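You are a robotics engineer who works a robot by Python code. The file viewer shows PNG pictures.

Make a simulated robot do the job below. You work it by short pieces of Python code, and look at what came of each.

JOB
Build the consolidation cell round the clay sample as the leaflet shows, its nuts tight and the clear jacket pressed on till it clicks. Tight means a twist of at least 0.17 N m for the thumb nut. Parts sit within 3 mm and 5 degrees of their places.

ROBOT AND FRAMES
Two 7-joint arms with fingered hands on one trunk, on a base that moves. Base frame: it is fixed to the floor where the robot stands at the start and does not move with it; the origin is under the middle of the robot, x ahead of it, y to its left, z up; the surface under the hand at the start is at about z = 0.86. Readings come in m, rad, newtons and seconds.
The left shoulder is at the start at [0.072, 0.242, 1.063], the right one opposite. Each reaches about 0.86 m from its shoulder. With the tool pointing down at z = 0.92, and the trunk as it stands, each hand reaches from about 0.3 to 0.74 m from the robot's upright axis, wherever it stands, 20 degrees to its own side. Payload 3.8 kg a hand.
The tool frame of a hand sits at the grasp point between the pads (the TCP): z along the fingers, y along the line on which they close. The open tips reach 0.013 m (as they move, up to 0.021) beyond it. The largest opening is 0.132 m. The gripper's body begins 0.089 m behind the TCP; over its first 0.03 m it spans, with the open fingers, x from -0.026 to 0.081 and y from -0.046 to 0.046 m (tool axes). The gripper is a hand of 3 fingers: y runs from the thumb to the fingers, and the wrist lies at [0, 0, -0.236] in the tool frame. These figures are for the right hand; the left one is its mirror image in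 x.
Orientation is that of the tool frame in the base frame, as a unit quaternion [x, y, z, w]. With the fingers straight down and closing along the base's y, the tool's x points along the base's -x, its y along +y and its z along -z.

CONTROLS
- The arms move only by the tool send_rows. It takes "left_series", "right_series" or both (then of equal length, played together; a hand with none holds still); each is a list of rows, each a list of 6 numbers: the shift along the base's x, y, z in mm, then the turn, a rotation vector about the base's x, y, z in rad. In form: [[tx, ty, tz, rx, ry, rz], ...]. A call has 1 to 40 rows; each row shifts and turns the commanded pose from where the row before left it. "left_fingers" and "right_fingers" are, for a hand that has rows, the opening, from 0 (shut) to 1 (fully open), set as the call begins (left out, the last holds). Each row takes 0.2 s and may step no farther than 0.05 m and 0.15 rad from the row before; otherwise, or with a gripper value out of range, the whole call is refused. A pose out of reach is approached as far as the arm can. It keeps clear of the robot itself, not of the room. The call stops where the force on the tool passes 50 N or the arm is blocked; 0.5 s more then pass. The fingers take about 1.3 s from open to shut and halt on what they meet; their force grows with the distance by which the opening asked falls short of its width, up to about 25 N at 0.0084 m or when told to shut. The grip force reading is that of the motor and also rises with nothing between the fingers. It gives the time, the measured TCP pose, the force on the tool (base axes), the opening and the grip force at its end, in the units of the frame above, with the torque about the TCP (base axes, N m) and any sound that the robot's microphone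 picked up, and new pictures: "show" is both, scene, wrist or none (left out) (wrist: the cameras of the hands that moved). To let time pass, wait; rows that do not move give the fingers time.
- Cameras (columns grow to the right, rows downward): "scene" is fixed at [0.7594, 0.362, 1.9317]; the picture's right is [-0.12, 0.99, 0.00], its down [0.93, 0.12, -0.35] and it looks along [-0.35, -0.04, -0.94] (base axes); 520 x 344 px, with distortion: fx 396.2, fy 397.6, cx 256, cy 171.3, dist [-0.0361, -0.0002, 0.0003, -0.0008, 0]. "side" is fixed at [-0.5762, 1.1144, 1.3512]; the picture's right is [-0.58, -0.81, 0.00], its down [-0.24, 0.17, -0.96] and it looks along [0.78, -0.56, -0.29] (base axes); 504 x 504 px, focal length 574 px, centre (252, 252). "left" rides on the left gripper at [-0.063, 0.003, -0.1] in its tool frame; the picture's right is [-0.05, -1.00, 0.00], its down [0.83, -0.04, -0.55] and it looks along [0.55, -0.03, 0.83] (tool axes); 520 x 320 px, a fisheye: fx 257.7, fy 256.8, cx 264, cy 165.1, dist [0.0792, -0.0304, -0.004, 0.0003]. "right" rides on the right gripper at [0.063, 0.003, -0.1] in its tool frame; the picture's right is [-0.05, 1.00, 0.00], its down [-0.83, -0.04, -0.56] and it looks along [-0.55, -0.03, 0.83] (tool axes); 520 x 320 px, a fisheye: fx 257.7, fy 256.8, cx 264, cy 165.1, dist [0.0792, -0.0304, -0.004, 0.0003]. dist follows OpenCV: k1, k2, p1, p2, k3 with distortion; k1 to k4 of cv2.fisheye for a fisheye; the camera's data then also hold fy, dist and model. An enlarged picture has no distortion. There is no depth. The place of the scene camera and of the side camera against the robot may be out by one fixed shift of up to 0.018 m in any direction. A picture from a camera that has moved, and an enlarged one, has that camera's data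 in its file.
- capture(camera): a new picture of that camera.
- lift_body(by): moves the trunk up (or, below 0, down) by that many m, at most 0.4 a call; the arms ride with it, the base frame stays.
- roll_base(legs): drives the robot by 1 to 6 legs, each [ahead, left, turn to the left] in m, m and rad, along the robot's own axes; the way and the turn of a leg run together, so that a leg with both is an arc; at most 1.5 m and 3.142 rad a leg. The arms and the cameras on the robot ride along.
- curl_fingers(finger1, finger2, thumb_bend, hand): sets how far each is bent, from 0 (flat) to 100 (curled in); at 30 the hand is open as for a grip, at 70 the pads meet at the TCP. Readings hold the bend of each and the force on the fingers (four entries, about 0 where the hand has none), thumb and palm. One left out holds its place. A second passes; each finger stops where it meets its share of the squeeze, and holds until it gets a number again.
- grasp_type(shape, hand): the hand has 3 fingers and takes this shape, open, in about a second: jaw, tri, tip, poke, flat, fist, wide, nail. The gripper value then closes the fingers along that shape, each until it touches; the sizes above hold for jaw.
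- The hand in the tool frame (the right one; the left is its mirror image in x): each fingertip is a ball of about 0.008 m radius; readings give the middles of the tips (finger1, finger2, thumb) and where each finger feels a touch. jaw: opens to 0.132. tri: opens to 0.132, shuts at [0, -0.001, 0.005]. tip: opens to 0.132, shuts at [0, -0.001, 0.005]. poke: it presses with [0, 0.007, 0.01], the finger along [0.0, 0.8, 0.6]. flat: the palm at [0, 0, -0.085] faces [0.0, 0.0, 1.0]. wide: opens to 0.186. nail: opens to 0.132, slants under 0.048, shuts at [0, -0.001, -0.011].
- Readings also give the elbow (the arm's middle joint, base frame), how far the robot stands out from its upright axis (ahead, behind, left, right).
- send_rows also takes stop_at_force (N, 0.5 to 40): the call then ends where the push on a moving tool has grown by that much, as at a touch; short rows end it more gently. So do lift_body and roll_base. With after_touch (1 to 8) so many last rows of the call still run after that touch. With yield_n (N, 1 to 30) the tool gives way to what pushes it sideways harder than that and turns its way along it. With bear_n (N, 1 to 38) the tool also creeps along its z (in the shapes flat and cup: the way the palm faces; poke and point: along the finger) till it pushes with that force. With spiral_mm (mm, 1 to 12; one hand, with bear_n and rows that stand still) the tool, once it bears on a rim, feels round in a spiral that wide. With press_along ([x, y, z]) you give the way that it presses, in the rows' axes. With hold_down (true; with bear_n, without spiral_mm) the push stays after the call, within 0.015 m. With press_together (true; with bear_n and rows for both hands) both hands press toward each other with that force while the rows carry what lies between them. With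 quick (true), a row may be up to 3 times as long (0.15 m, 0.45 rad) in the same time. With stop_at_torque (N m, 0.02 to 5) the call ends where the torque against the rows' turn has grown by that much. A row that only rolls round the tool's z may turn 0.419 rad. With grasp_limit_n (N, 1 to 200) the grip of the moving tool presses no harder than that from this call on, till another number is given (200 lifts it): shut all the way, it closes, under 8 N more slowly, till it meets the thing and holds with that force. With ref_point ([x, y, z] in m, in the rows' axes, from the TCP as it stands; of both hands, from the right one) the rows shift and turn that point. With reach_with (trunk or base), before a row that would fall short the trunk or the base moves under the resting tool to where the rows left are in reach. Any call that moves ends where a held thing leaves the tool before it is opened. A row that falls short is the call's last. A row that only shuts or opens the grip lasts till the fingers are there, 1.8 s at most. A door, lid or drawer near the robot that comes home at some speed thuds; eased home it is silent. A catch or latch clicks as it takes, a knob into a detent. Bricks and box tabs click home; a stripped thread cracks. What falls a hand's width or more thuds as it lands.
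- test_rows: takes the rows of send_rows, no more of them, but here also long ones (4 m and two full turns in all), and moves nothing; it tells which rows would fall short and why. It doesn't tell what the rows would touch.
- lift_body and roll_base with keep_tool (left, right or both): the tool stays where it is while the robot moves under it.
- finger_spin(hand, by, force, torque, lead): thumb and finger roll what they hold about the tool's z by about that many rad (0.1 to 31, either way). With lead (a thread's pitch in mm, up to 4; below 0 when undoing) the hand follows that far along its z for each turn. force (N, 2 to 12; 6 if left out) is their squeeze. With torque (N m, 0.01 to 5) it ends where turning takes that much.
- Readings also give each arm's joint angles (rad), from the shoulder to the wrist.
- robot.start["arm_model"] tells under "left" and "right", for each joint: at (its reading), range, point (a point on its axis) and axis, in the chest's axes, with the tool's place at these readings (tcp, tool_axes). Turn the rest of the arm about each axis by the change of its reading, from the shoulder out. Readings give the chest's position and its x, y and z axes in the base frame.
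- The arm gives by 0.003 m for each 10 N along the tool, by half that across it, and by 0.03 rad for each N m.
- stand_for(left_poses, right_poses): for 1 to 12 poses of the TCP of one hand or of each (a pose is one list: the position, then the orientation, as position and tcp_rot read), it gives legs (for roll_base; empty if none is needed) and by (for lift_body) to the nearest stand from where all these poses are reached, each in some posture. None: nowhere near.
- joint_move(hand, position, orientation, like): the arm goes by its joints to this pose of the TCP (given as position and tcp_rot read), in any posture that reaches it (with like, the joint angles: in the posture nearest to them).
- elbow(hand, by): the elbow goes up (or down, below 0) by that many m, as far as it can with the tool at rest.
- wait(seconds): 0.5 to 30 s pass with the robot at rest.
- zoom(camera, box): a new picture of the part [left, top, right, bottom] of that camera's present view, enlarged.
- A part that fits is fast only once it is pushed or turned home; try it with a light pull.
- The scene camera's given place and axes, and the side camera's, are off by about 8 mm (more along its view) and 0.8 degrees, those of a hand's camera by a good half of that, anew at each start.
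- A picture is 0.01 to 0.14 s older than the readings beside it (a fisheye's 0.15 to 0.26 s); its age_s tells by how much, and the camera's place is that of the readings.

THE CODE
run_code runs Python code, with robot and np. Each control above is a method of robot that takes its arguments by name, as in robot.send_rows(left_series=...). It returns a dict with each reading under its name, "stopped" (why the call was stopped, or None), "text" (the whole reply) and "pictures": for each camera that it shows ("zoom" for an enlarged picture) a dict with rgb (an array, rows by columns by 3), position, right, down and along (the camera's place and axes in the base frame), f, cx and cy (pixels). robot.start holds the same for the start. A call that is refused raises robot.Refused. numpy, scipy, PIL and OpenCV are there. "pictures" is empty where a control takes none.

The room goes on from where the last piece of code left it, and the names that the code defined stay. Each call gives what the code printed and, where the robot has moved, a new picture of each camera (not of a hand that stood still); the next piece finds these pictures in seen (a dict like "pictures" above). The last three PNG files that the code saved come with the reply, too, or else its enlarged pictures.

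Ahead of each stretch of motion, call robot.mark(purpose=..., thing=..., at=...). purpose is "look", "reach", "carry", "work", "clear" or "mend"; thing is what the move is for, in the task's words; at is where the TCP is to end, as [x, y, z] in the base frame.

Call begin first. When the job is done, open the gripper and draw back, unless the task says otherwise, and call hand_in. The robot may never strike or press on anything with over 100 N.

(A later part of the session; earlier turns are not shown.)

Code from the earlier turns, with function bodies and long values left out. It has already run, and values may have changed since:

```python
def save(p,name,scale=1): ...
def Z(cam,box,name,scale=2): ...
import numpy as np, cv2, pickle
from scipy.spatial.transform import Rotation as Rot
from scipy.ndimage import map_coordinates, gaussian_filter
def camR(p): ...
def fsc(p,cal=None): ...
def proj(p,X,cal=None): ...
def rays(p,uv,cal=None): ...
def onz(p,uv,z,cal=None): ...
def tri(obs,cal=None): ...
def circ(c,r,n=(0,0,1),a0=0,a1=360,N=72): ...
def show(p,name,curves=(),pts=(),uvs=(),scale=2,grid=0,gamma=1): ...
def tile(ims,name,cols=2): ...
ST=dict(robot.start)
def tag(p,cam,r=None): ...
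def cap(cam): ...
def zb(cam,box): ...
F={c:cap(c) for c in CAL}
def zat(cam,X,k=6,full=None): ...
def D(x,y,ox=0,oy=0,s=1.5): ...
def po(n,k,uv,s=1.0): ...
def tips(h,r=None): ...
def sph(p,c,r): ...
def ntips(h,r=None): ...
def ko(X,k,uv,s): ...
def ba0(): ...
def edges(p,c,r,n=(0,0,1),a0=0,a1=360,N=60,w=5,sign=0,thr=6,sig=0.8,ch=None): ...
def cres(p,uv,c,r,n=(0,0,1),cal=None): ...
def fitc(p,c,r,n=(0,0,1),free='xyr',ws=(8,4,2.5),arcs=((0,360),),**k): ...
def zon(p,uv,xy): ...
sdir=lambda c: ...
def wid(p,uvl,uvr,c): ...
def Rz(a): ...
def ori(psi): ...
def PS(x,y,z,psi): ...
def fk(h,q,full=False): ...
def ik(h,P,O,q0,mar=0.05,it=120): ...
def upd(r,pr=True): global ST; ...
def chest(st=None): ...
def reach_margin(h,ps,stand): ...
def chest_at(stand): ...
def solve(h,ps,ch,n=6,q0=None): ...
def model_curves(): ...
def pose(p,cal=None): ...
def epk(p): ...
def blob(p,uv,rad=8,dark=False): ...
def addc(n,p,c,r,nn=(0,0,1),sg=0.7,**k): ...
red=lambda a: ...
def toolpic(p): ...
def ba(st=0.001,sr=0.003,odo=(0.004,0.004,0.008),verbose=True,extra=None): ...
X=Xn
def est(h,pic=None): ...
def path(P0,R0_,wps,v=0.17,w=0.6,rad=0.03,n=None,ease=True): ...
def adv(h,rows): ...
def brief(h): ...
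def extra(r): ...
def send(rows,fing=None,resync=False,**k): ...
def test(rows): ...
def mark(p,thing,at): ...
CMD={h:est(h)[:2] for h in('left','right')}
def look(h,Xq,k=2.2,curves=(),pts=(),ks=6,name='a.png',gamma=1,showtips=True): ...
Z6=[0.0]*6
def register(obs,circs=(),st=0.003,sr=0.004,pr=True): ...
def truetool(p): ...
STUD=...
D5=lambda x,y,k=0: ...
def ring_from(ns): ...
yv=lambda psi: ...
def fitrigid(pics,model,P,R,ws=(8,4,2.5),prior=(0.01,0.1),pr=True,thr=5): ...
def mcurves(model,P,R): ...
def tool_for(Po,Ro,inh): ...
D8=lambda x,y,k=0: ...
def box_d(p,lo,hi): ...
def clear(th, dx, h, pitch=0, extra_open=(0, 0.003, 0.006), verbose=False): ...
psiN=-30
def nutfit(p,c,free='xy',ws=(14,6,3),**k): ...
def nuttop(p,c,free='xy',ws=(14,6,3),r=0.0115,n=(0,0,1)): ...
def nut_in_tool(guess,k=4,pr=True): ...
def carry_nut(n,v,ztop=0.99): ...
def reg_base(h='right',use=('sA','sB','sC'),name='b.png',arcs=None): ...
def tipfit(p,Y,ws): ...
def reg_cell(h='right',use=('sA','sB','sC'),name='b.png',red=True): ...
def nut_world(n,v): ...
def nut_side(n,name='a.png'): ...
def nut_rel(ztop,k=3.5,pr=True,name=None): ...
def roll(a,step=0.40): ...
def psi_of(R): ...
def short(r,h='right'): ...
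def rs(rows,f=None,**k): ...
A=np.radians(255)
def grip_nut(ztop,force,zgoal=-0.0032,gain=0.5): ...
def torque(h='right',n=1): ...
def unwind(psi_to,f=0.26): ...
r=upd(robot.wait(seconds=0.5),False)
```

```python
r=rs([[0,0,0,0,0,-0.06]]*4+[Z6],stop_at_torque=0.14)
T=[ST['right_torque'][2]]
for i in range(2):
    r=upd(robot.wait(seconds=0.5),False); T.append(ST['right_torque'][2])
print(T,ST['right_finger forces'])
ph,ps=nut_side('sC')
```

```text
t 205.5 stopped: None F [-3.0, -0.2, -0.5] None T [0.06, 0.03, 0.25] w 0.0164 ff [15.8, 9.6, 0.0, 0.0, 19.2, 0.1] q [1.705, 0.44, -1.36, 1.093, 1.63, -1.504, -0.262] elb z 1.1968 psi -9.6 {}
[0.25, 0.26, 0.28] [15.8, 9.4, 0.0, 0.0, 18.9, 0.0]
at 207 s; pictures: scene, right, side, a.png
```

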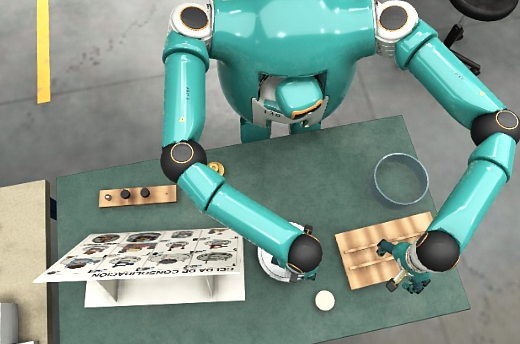

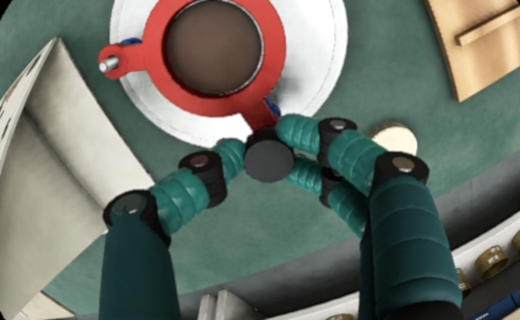

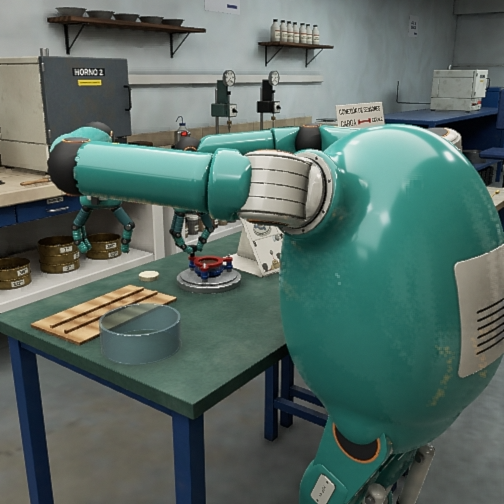

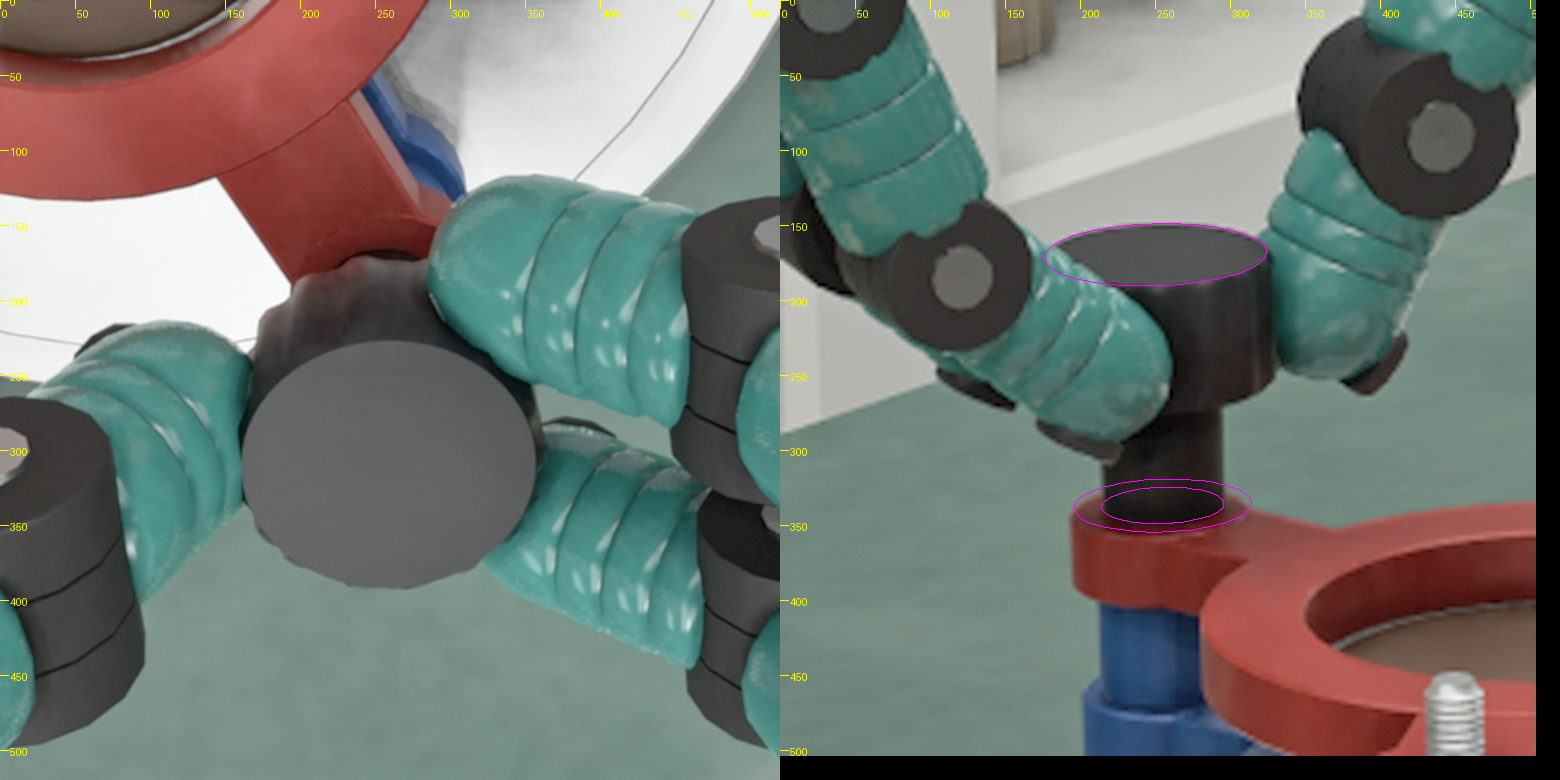

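```python
zl=dict(F['side']); zl.update(f=1930.2,cx=124.3,cy=367.9)
pl=zb('scene',[215,215,265,305]); show(pl,'b.png',grid=50,scale=1.6)
def goto_nut(n,frm):
    N=X[n]; G=np.r_[(N-0.0005*yv(psiN))[:2],0.8962]
    mark('clear','thumb nut',CMD['right'][0]+[0,0,0.04])
    rs([Z6],0.26)
    P=np.r_[STUD[frm],0.9432]; CMD['right']=(P,CMD['right'][1])
    via=[0.505,0.355,0.995] if frm!='sA' else [0.49,0.31,0.995]
    rows=path(*CMD['right'],[([P[0],P[1],0.995],None),(via,ori(psiN)),([G[0]-0.004,G[1]+0.03,0.975],None),(G+[0,0,0.035],None),(G+[0,0,0.018],None)],v=0.19,rad=0.02,w=0.7)+[Z6,Z6]
    t=test(dict(right=rows)); assert 'every row' in t['text']
    mark('reach','thumb nut',G); r=send(dict(right=rows)); return G
GN=goto_nut('n2','sC')
v=nut_rel(0.0153,name='a.png')
```

```text
t 207.7 stopped: None F [0.2, -0.8, 0.9] [-1.56, 0.0, 0.1] T [0.01, -0.01, -0.04] w 0.0352 ff [0.0, 0.1, 0.0, 0.0, 0.0, 0.0] q [1.705, 0.438, -1.36, 1.089, 1.63, -1.504, -0.257] elb z 1.2002 psi -10.2 {}
test: every row is in reach
right fingertips at the last pose, as now bent (base frame): [[0.466, 0.024, 0.909], [0.487, 0.012, 0.909], [0.45, -0.026, 0.91]]
  text: left_mean force: [-0.01, 0.0, 0.38] | right_mean force: [0.25, 0.41, 0.11] | right joints allow a turn about the tool's z of: [3.142, -2.618]
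right t 211.8 est [ 0.4641 -0.004   0.9132] -cmd(mm) [[0.6, -1.9, -0.8], [0.8, -2.8, -1.5], [1.0, -2.7, -0.9]] rot err [-2.7  5.9 -9. ]
   F [0.0, -1.2, 0.8] T [-0.04, 0.01, 0.0] w 0.0349 grip 0.1 ff [0.0, 0.1, 0.0, 0.0, 0.0, 0.0] tips [[0.0113, 0.0249, 0.0055], [-0.0119, 0.0248, 0.005], [0.0008, -0.0254, 0.0038]] q [1.23, 1.819, -1.36, 2.183, 1.634, -1.178, -0.241] elbow [0.2525, -0.1802, 1.2636]
nut top in tool (mm) [ 0.54  1.53 15.31] 43 0.32
at 212 s; pictures: scene, right, side, b.png, a.png
```

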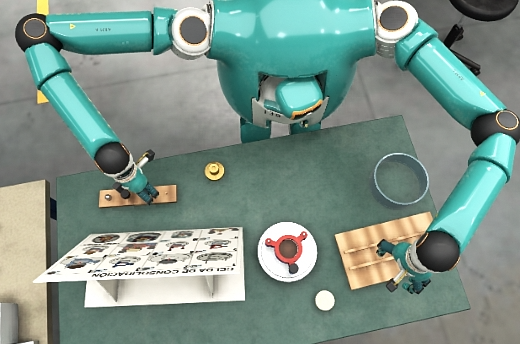

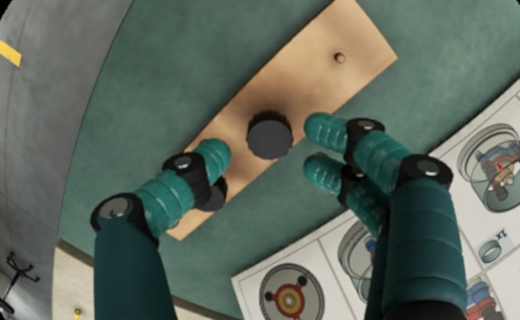

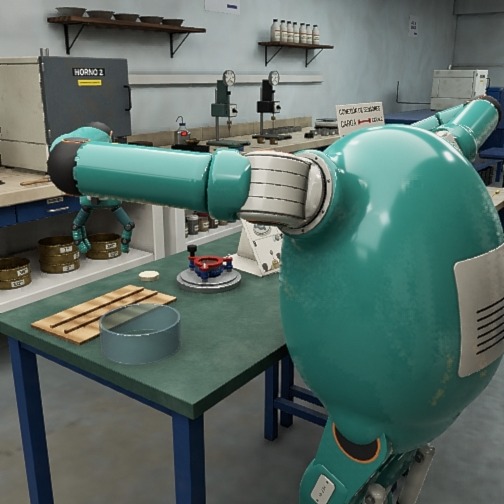

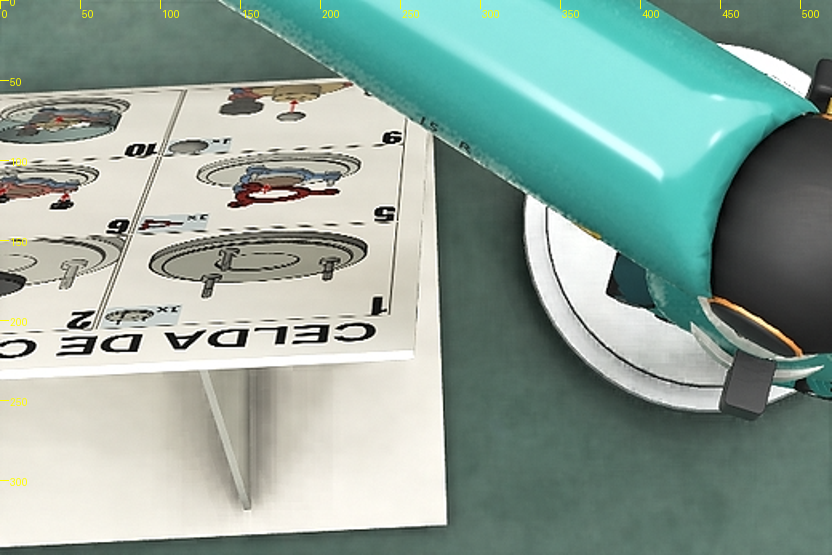

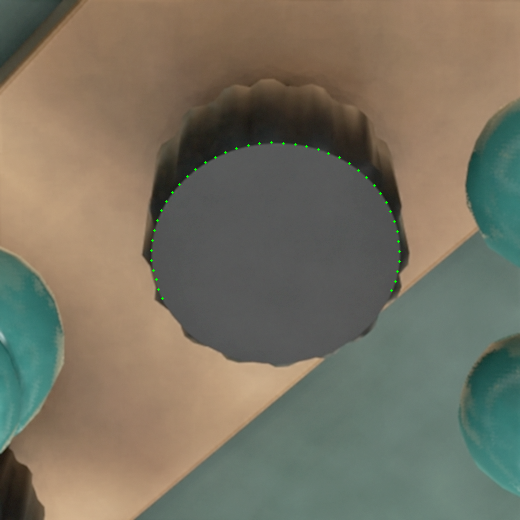

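```python
print('leaflet corner',tri([(pl,D(413,354,0,0,1.6)),(zl,(21,85.5))]))
def pick_nut(v):
    d=CMD['right'][1].apply([v[0],v[1]-0.0005,v[2]+0.0028]); P=CMD['right'][0]
    rerr=(est('right')[1]*CMD['right'][1].inv()).as_rotvec(); CMD['right']=(P,Rot.from_rotvec(0.6*rerr)*CMD['right'][1])
    mark('reach','thumb nut',P+d)
    send(dict(right=path(*CMD['right'],[(P+d*[1,1,0.4],ori(psiN)),(P+d,None)],v=0.06,rad=0.002)))
    rs([Z6,Z6,Z6,Z6],0.0,grasp_limit_n=7)
    v=nut_rel(-0.0028); assert 0.015<ST['right_gripper_width']<0.019
    return v
def carry_nut(n,N,v,psi,ztop=0.992):
    P=N-CMD['right'][1].apply(v); CMD['right']=(P,CMD['right'][1])
    G=np.r_[STUD[n],0.9276+0.0035+0.0275+v[2]]-ori(psi).apply([v[0],v[1],0])
    rows=[[0,0,3,0,0,0],[0,0,8,0,0,0]]; P1=P+[0,0,0.011]
    via=[0.495,0.36,ztop] if n!='sA' else [0.495,0.31,ztop]
    mid=lambda f:ori(psiN+f*(psi-psiN))
    wps=[([P[0],P[1],0.94],None),([0.465,0.17,ztop],mid(0.4)),(via,mid(0.8)),([G[0],G[1],ztop-0.01],mid(1)),(G,None)]
    rows+=path(P1,CMD['right'][1],wps,v=0.19,rad=0.015,w=0.72)+[Z6,Z6]
    t=test(dict(right=rows)); assert 'every row' in t['text']
    mark('carry','thumb nut',G)
    return send(dict(right=rows),grasp_limit_n=10)
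v=pick_nut(v)
r=carry_nut('sA',X['n2'],v,95)
v=nut_rel(v[2]); Pt,Rt=reg_cell(use=('sB',)); c,ph,ps=nut_world('sA',v)
```

```text
leaflet corner (array([0.6698, 0.3057, 1.1258]), [0.0, 0.0])
  text: right joints allow a turn about the tool's z of: [3.142, -2.793]
right t 213.0 est [ 0.4642 -0.0011  0.8945] -cmd(mm) [[-0.4, -0.6, -2.2], [1.1, -1.0, -1.7], [1.6, -0.5, -0.9]] rot err [-0.7 -3.1  0.4]
   F [-0.4, -0.3, 0.3] T [-0.01, -0.03, 0.01] w 0.0349 grip 0.0 ff [0.1, 0.0, 0.0, 0.1, 0.0, 0.1] tips [[0.0113, 0.0249, 0.0055], [-0.0119, 0.0248, 0.005], [0.0008, -0.0254, 0.0038]] q [1.196, 1.794, -1.377, 2.185, 1.58, -1.129, -0.223] elbow [0.2572, -0.181, 1.256]
  t 214.7 stopped: None F [0.3, -0.5, -0.5] [0.17, -0.39, -0.04] T [-0.01, 0.02, -0.01] w 0.0169 ff [2.7, 2.4, 0.0, 0.1, 5.2, 0.0] q [1.196, 1.796, -1.377, 2.185, 1.581, -1.129, -0.223] elb z 1.256 psi -30.0 {}
nut top in tool (mm) [-0.81  1.35 -4.09] 42 0.7
test: every row is in reach
right fingertips at the last pose, as now bent (base frame): [[0.55, 0.341, 0.95], [0.547, 0.365, 0.95], [0.582, 0.356, 0.951]]
  text: left_mean force: [-0.13, 0.37, -0.17] | right_mean force: [0.24, 0.38, 0.0] | right_touch: [[0.0082, 0.0105, 0.0048], [-0.0086, 0.0109, 0.0046], [-0.0009, -0.01, 0.0044]] | right joints allow a turn about the tool's z of: [4.887, -1.047]
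right t 219.5 est [0.5629 0.3557 0.9548] -cmd(mm) [[0.0, 0.2, -0.1], [0.1, 1.1, 1.2], [0.1, 0.7, -0.0]] rot err [ 0.6  1.5 -3.1]
   F [-0.4, -0.2, -0.1] T [-0.02, 0.01, -0.01] w 0.0163 grip 7.6 ff [3.3, 3.4, 0.0, 0.0, 6.3, 0.0] tips [[0.0122, 0.015, 0.0049], [-0.0116, 0.016, 0.0049], [0.0, -0.0174, 0.004]] q [1.639, 0.731, -1.312, 1.614, 1.613, -1.518, -1.864] elbow [0.4738, 0.0694, 1.205]
nut top in tool (mm) [-1.01  1.18 -4.03] 41 0.45
sB [ 0.23 -0.04  0.  ] 72 0.7
registered [-0.   0.8  1.3 -0.3  1.4  0.7] res [ 0.1 -0.2] rms 0.25
tool [0.5627 0.3565 0.9558] [-0.08  1.53  1.27] [ 2.5  3.  -1.7]
top by hand cam [ 0.06  1.72 32.22] 0.42
at 219 s; pictures: scene, right, side, a.png
```

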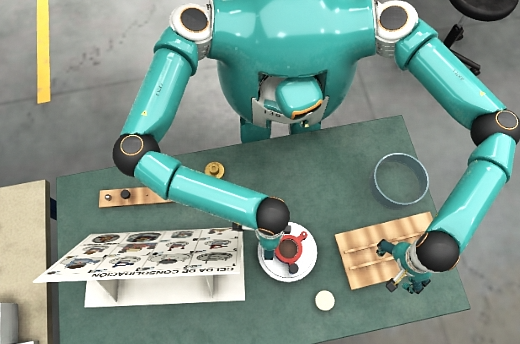

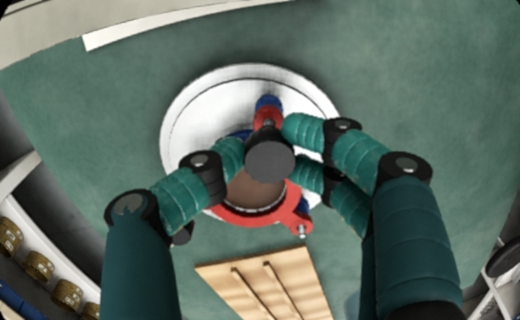

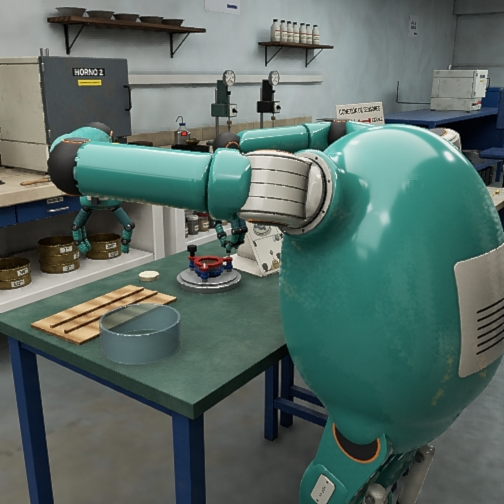

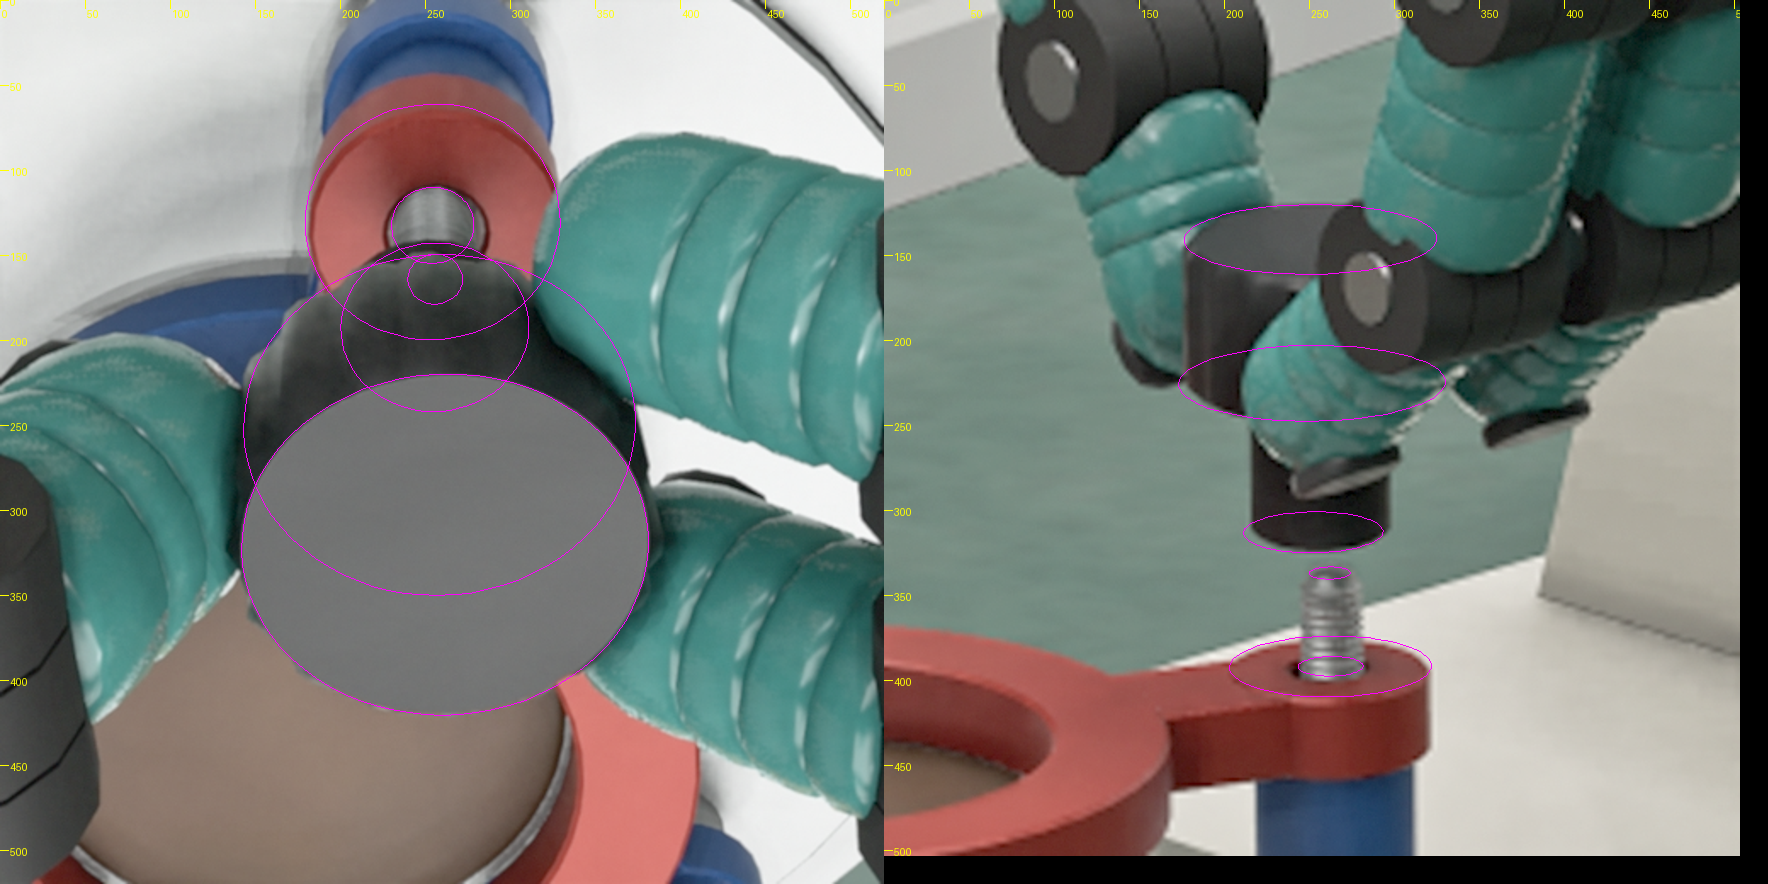

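```python
CMD['right']=(Pt,CMD['right'][1])
rows=[[0,-1.15,-1.0,0,0,0],[0,0,-1.5,0,0,0]]+[[0,0,-1.6,0,0,0]]*5+[Z6]
mark('carry','thumb nut',Pt+[0,-0.0011,-0.0100])
r=rs(rows,stop_at_force=3)
ph,ps=nut_side('sA')
```

```text
t 221.1 stopped: stopped in row 6 (right hand): the force on the tool changed by as much as was asked; the commanded pose now lies on the row's line, as far along as the tool got F [0.2, -0.3, 0.7] None T [0.02, 0.02, 0.0] w 0.0168 ff [3.3, 4.4, 0.1, 0.0, 7.4, 0.0] q [1.63, 0.731, -1.314, 1.613, 1.604, -1.515, -1.866] elb z 1.2027 psi 94.8 {'stopped in row 6 (right hand)': "the force on the tool changed by as much as was asked; the commanded pose now lies on the row's line, as far along as the tool got"}
at 221 s; pictures: scene, right, side, a.png
```

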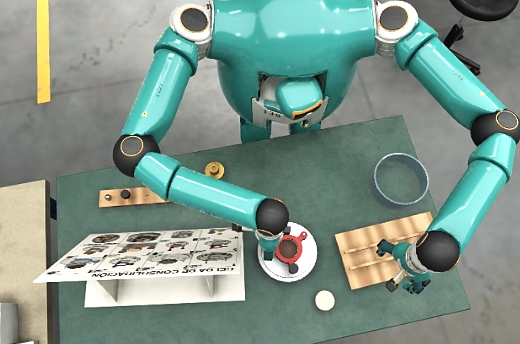

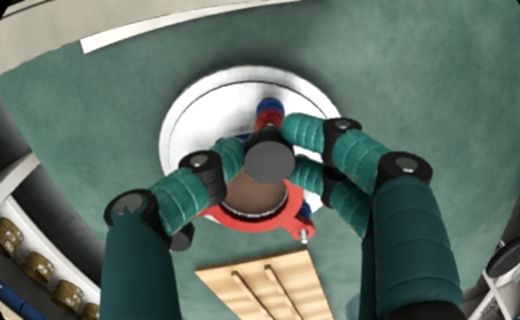

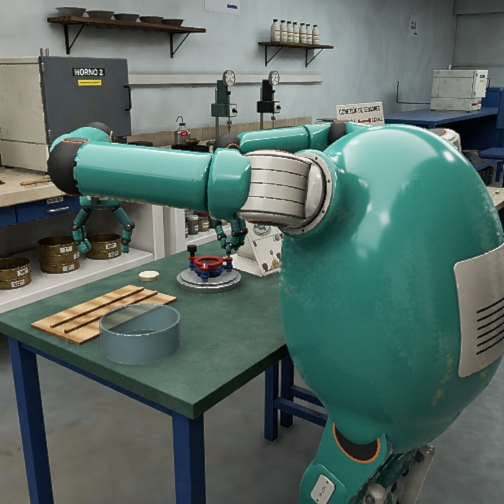

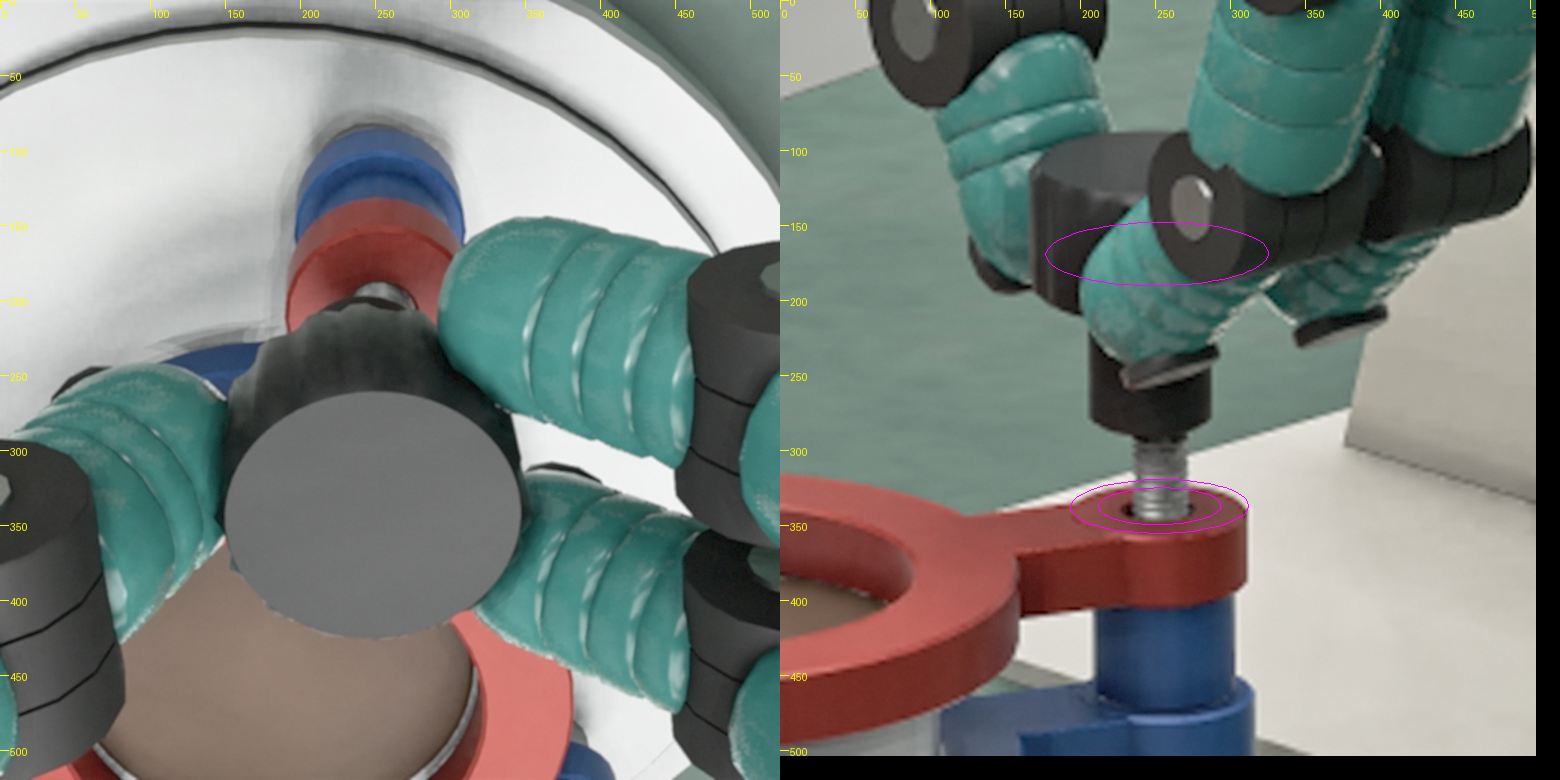

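```python
v=nut_rel(v[2]); Pt,Rt=reg_cell(use=('sB',)); c,ph,ps=nut_world('sA',v)
```

```text
nut top in tool (mm) [-0.9   0.96 -4.32] 44 0.34
sB [-0.03  0.23  0.  ] 72 0.77
registered [-0.2  0.9 -1.3 -0.1  1.3  0.6] res [ 0.  -0.5] rms 0.27
tool [0.5636 0.3558 0.9511] [0.9  0.45 5.82] [2.  0.6 0.8]
top by hand cam [ 1.19  0.9  27.9 ] 0.29
at 221 s; pictures: a.png
```

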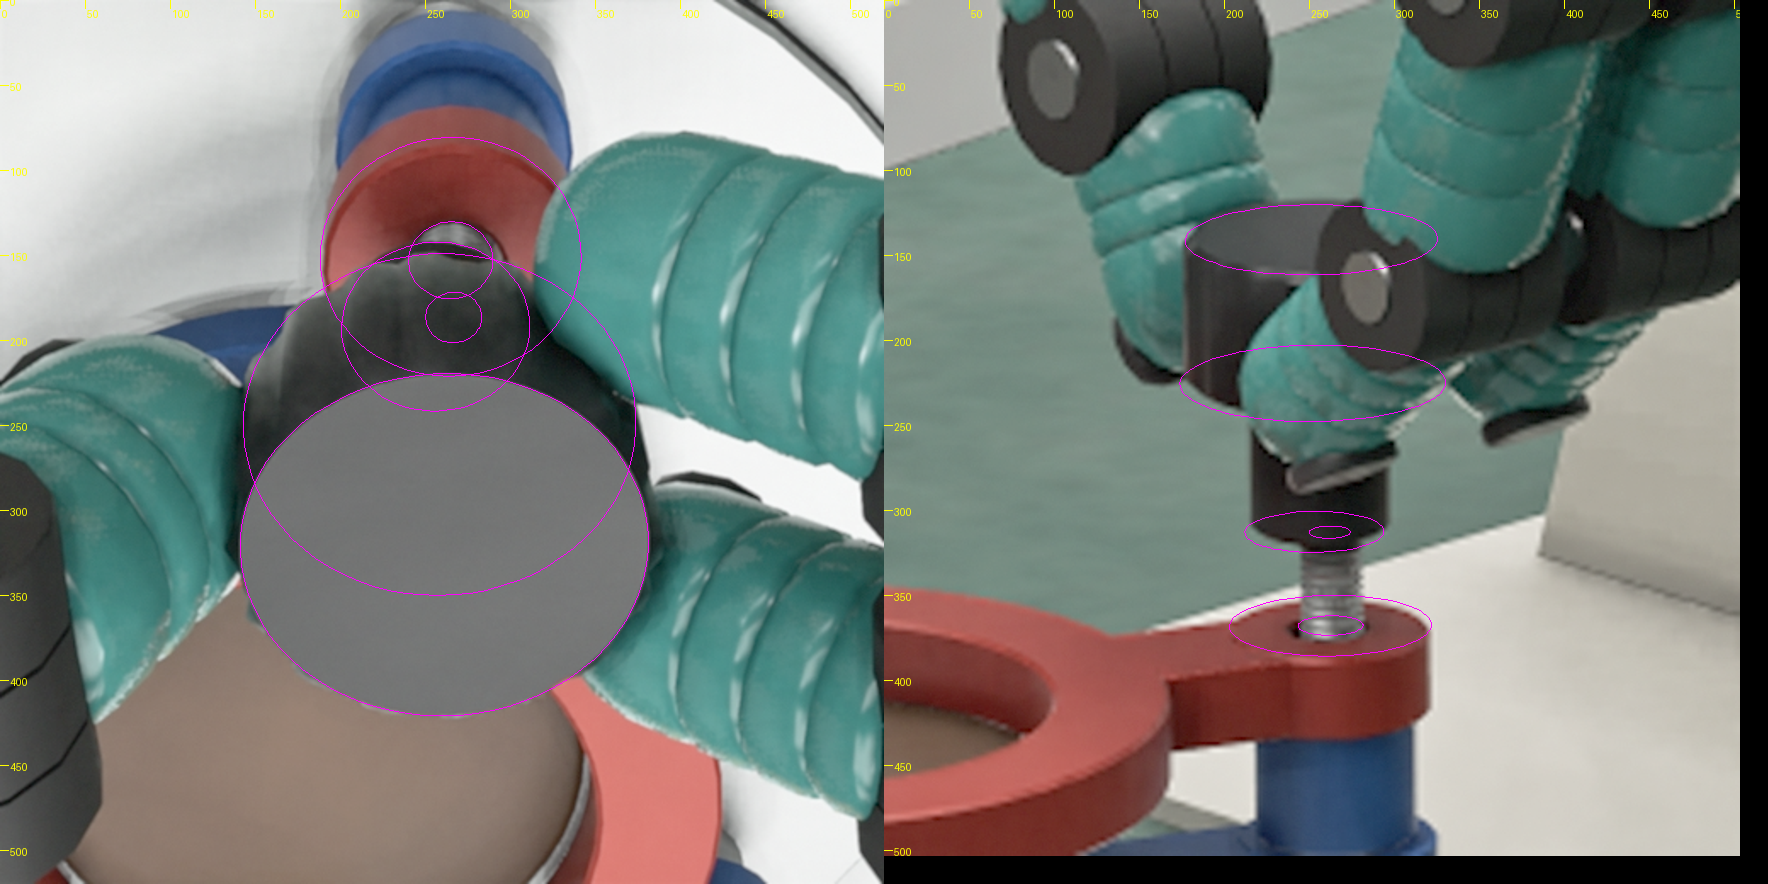

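```python
CMD['right']=(Pt,CMD['right'][1])
rows=[[-1.3,-0.55,0.2,0,0,0],[0,0,-0.5,0,0,0]]+[[0,0,-1.4,0,0,0]]*4+[Z6,Z6]
mark('carry','thumb nut',Pt+[-0.0013,-0.0005,-0.0055])
r=rs(rows,stop_at_force=3)
v=nut_rel(v[2]); Pt,Rt=reg_cell(use=('sB',)); c,ph,ps=nut_world('sA',v)
```

```text
t 223.0 stopped: stopped in row 7 (right hand): the force on the tool changed by as much as was asked; the commanded pose now lies on the row's line, as far along as the tool got F [1.0, 1.4, -1.4] None T [-0.01, 0.05, 0.03] w 0.0178 ff [3.4, 4.7, 0.1, 0.0, 7.6, 0.0] q [1.621, 0.731, -1.318, 1.62, 1.595, -1.508, -1.861] elb z 1.1993 psi 94.8 {'stopped in row 7 (right hand)': "the force on the tool changed by as much as was asked; the commanded pose now lies on the row's line, as far along as the tool got"}
nut top in tool (mm) [-1.01  0.71 -4.31] 46 0.34
sB [-0.16 -0.07  0.  ] 72 0.78
registered [-0.2  1.7 -0.8  0.8  1.6  0.1] res [ 0.1 -0.1] rms 0.28
tool [0.5621 0.3552 0.9457] [-0.18 -0.09  0.51] [4.5 1.3 0.7]
top by hand cam [ 0.    0.37 22.4 ] 0.24
at 223 s; pictures: scene, right, side, a.png
```

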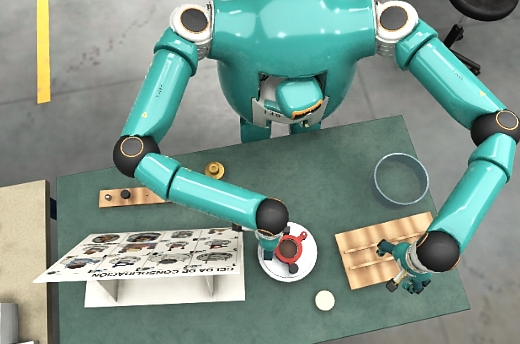

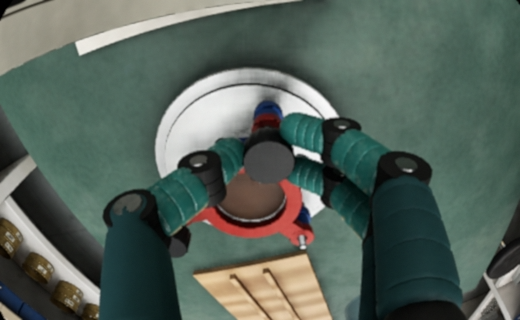

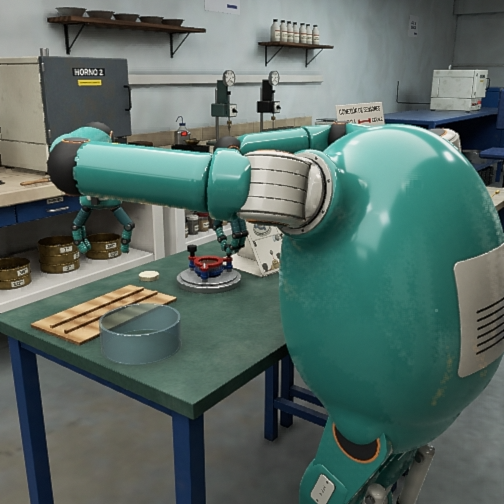

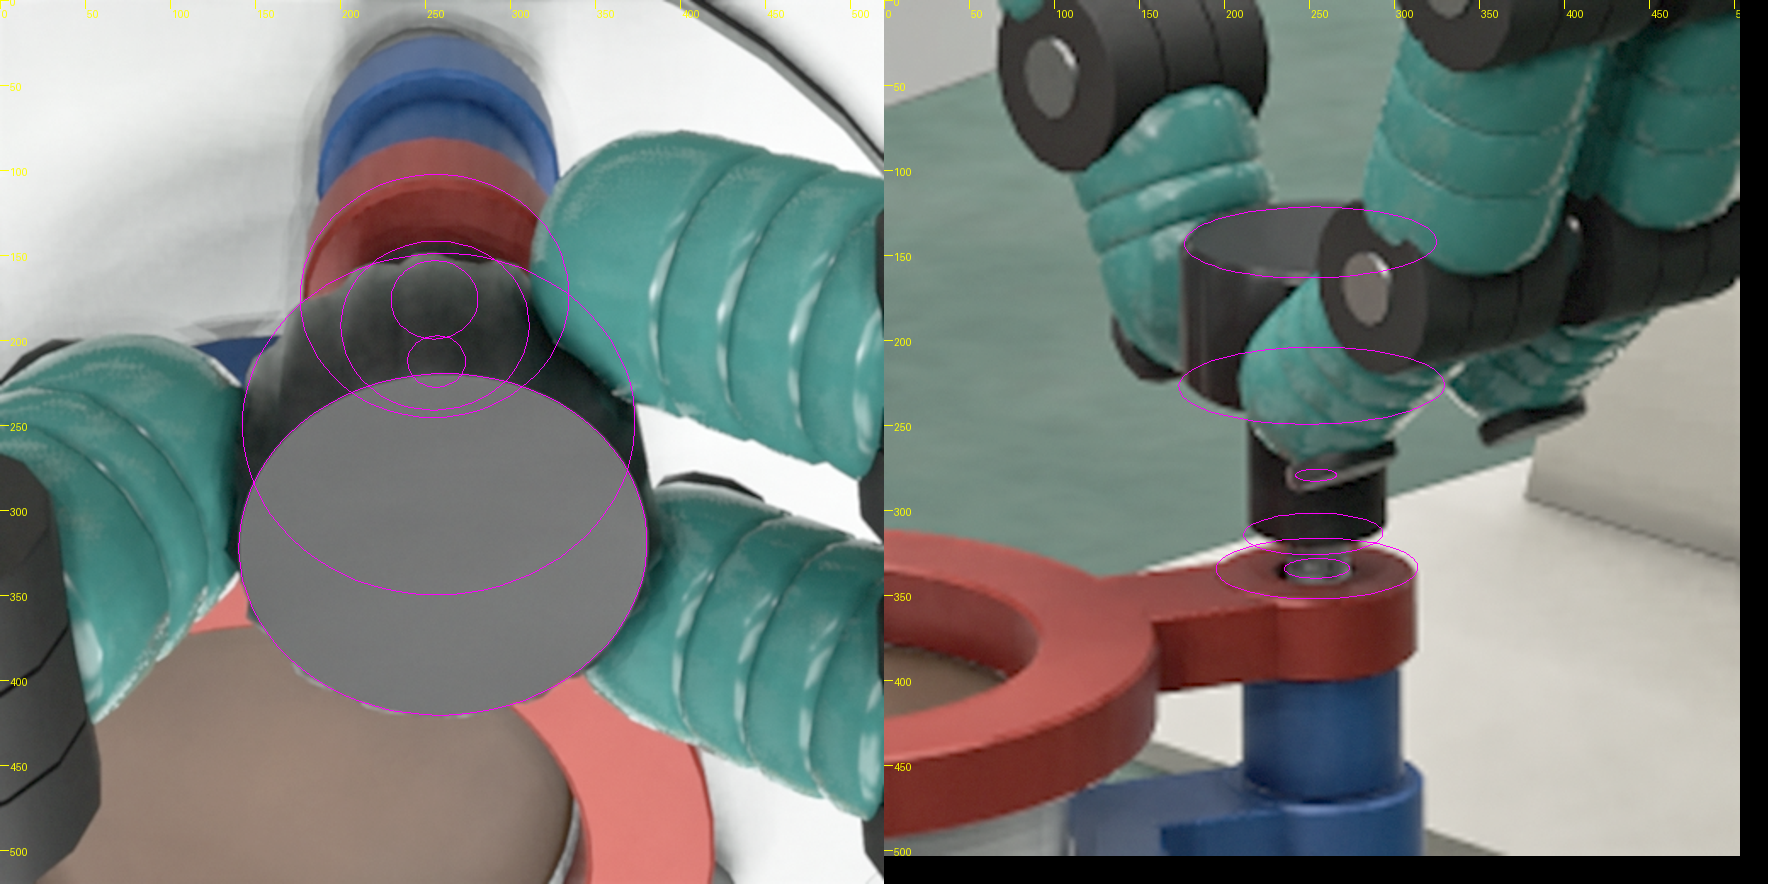

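```python
def nut_gap(n):
    """height of the nut's top over its seated place, from the side camera"""
    Y=np.r_[STUD[n],0.9186]; p=zat('side',Y+[0,0,0.008],20); a=gaussian_filter(np.asarray(p['rgb']).astype(float),(1,1,0))
    s=sdir(Y); zs=np.arange(-0.002,0.010,0.00005); best=[]
    t=np.array([-s[1],s[0],0])
    for o in(-0.0045,0.0045):
        q=Y+t*o+s*np.sqrt(0.0064**2-o**2); u=proj(p,q+np.c_[0*zs,0*zs,zs]); g=map_coordinates(a[...,0],[u[:,1],u[:,0]],order=1)
        d=g[:-6]-g[6:]; best.append(zs[3:-3][np.argmax(d)]*1000)
    return np.round(best,2)
mark('work','thumb nut',np.r_[STUD['sA'],0.943])
AA=np.radians(264)
print(nut_gap('sA'))
r=rs([[0.2,0.3,-0.7,0,0,0]]+roll(-AA),stop_at_torque=0.12)
print(nut_gap('sA')); ph,ps=nut_side('sA')
```

```text
[4.2 4.1]
  t 226.2 stopped: None F [0.3, 2.3, -3.1] None T [0.0, 0.04, 0.02] w 0.0169 ff [4.3, 4.1, 0.1, 0.0, 9.8, 0.0] q [1.655, 0.735, -1.365, 1.613, 1.632, -1.471, 2.74] elb z 1.2108 psi -169.2 {}
[ 3.55 -1.15]
at 226 s; pictures: scene, right, side, a.png
```

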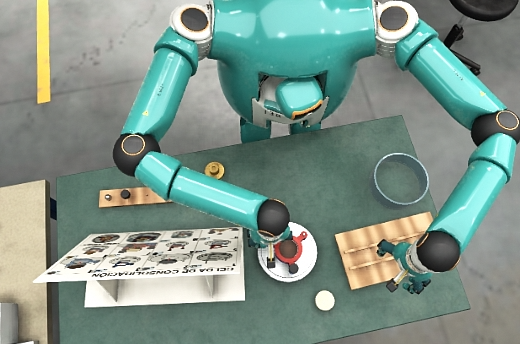

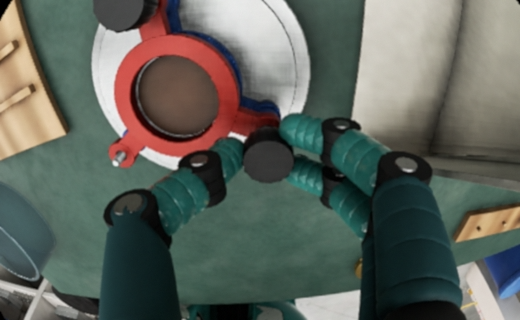

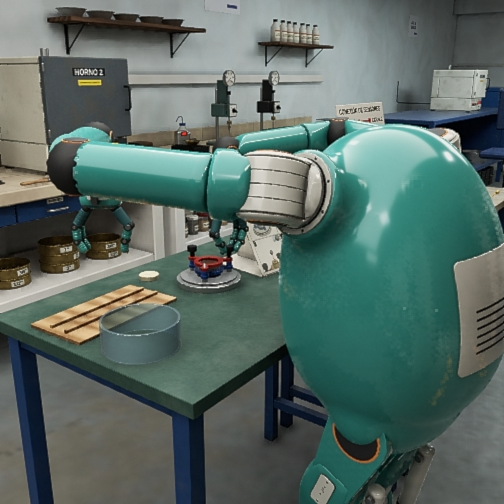

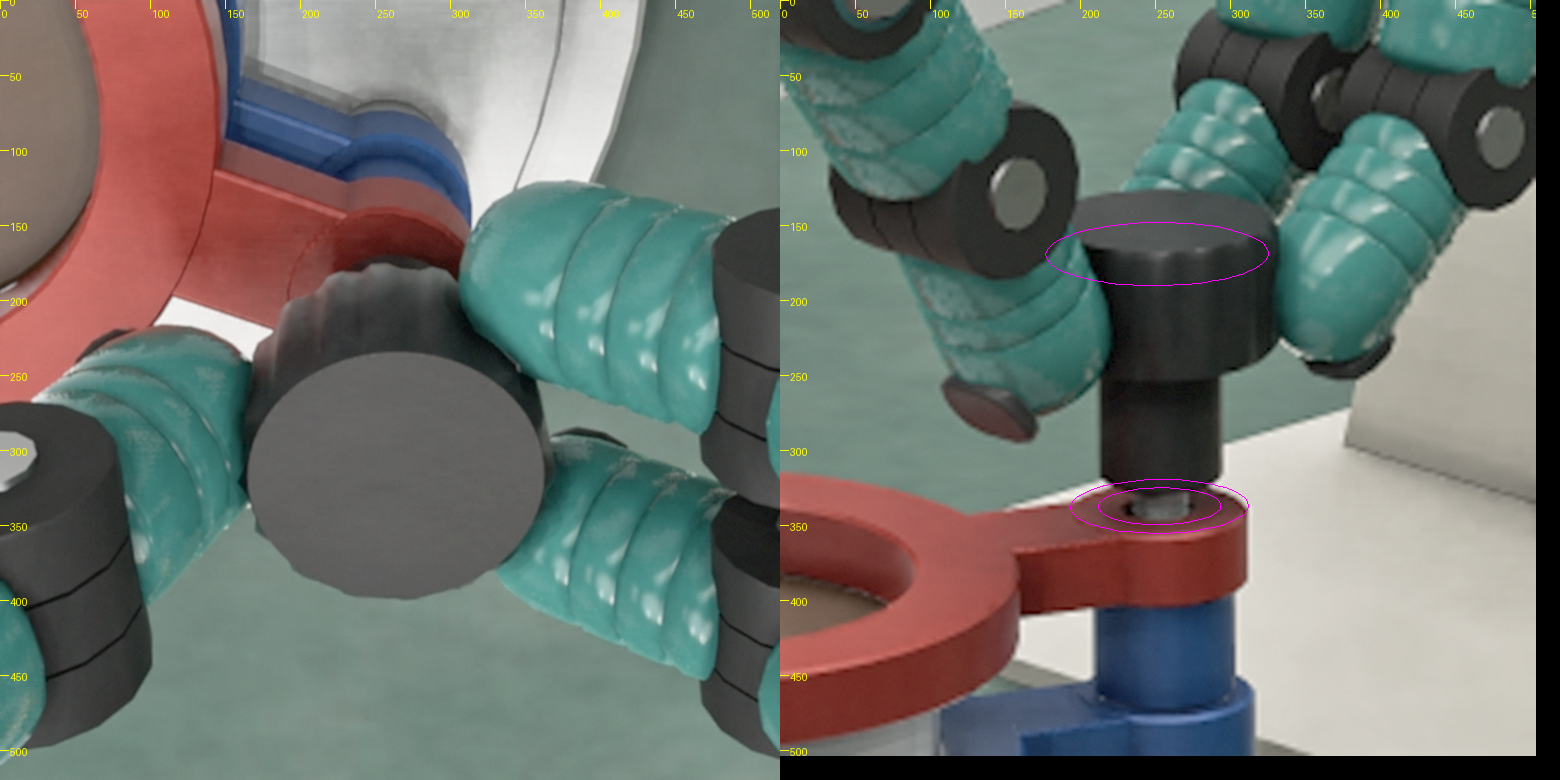

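```python
def cycle(n,psi0,A,force=12,stop=0.11):
    unwind(psi0)
    grip_nut(-0.003,force,zgoal=-0.0036)
    r=rs([Z6]+roll(-A),stop_at_torque=stop); print('gap',nut_gap(n)); return r
for i in range(4):
    r=cycle('sA',95,AA)
    if r.get('stopped') or abs(ST['right_torque'][2])>0.07 or np.abs(ST['right_ft_force']).max()>7: break
ph,ps=nut_side('sA')
```

```text
t 230.6 stopped: None F [0.6, -0.1, -0.9] None T [0.03, -0.01, 0.02] w 0.0339 ff [0.0, 0.0, 0.1, 0.0, 0.0, 0.0] q [1.614, 0.726, -1.309, 1.614, 1.592, -1.515, -1.873] elb z 1.1993 psi 95.3 {}
nut top in tool (mm) [-0.24  0.75 -3.74] 45 0.23
  t 232.1 stopped: None F [-0.1, 0.2, 0.9] [-0.44, -0.07, -0.34] T [0.02, 0.02, 0.01] w 0.0161 ff [3.0, 5.3, 0.0, 0.1, 8.4, 0.1] q [1.613, 0.726, -1.309, 1.614, 1.592, -1.515, -1.869] elb z 1.1993 psi 95.1 {}
  t 235.7 stopped: None F [-0.5, 2.1, -1.9] None T [-0.01, 0.03, 0.04] w 0.014 ff [4.3, 5.9, 0.0, 0.0, 12.2, 0.0] q [1.653, 0.733, -1.365, 1.614, 1.627, -1.471, 2.74] elb z 1.2081 psi -169.0 {}
gap [ 2.75 -1.15]
  t 240.5 stopped: None F [-0.6, 0.3, -0.1] None T [0.03, 0.01, -0.04] w 0.0359 ff [0.0, 0.1, 0.0, 0.0, 0.1, 0.0] q [1.616, 0.728, -1.306, 1.62, 1.59, -1.518, -1.862] elb z 1.1983 psi 94.9 {}
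nut top in tool (mm) [-0.54  0.44 -1.67] 43 0.25
  t 241.6 stopped: None F [-1.6, -0.8, 0.2] [-0.09, -0.1, 0.21] T [-0.03, 0.0, -0.02] w 0.0168 ff [1.4, 0.9, 0.0, 0.0, 1.0, 0.0] q [1.614, 0.724, -1.306, 1.618, 1.588, -1.517, -1.861] elb z 1.1961 psi 94.8 {}
  t 245.5 stopped: None F [-0.5, 1.8, -1.8] None T [0.02, -0.02, 0.01] w 0.0172 ff [5.6, 4.9, 0.1, 0.1, 11.2, 0.1] q [1.642, 0.733, -1.36, 1.616, 1.62, -1.473, 2.737] elb z 1.2072 psi -168.9 {}
gap [-1.2  -1.15]
  t 250.3 stopped: None F [0.1, -0.1, -0.2] None T [-0.01, 0.02, -0.01] w 0.0333 ff [0.1, 0.1, 0.1, 0.1, 0.0, 0.0] q [1.606, 0.726, -1.3, 1.621, 1.581, -1.518, -1.859] elb z 1.1965 psi 94.8 {}
nut top in tool (mm) [-0.27 -0.04 -2.96] 46 0.32
  t 252.1 stopped: None F [1.6, 0.9, -0.5] [1.58, 0.4, 0.21] T [-0.02, 0.0, 0.0] w 0.0155 ff [5.2, 4.7, 0.2, 0.0, 12.1, 0.0] q [1.607, 0.723, -1.3, 1.614, 1.58, -1.518, -1.861] elb z 1.1941 psi 94.8 {}
  t 255.3 stopped: None F [-1.9, 1.8, -0.2] None T [0.0, 0.03, -0.03] w 0.0152 ff [5.9, 5.5, 0.0, 0.1, 12.5, 0.0] q [1.634, 0.726, -1.347, 1.611, 1.614, -1.484, 2.742] elb z 1.2038 psi -169.0 {}
gap [-1.2  -1.15]
  t 259.5 stopped: None F [0.4, 0.7, -0.5] None T [-0.01, -0.01, 0.0] w 0.034 ff [0.1, 0.0, 0.0, 0.0, 0.0, 0.0] q [1.611, 0.723, -1.312, 1.613, 1.588, -1.508, -1.866] elb z 1.1981 psi 95.1 {}
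nut top in tool (mm) [ 0.47  0.74 -4.63] 44 0.32
  t 260.6 stopped: None F [0.8, -0.2, -0.1] [0.46, 0.17, -0.01] T [-0.01, -0.01, -0.03] w 0.0163 ff [0.9, 0.7, 0.0, 0.1, 2.8, 0.1] q [1.613, 0.723, -1.312, 1.614, 1.59, -1.51, -1.862] elb z 1.1981 psi 94.9 {}
  t 264.0 stopped: None F [-1.9, 1.1, 0.5] None T [0.0, -0.02, 0.01] w 0.0168 ff [6.0, 5.3, 0.0, 0.0, 12.1, 0.0] q [1.644, 0.73, -1.356, 1.618, 1.616, -1.477, 2.749] elb z 1.2052 psi -169.0 {}
gap [-1.2  -1.15]
at 264 s; pictures: scene, side, a.png
```

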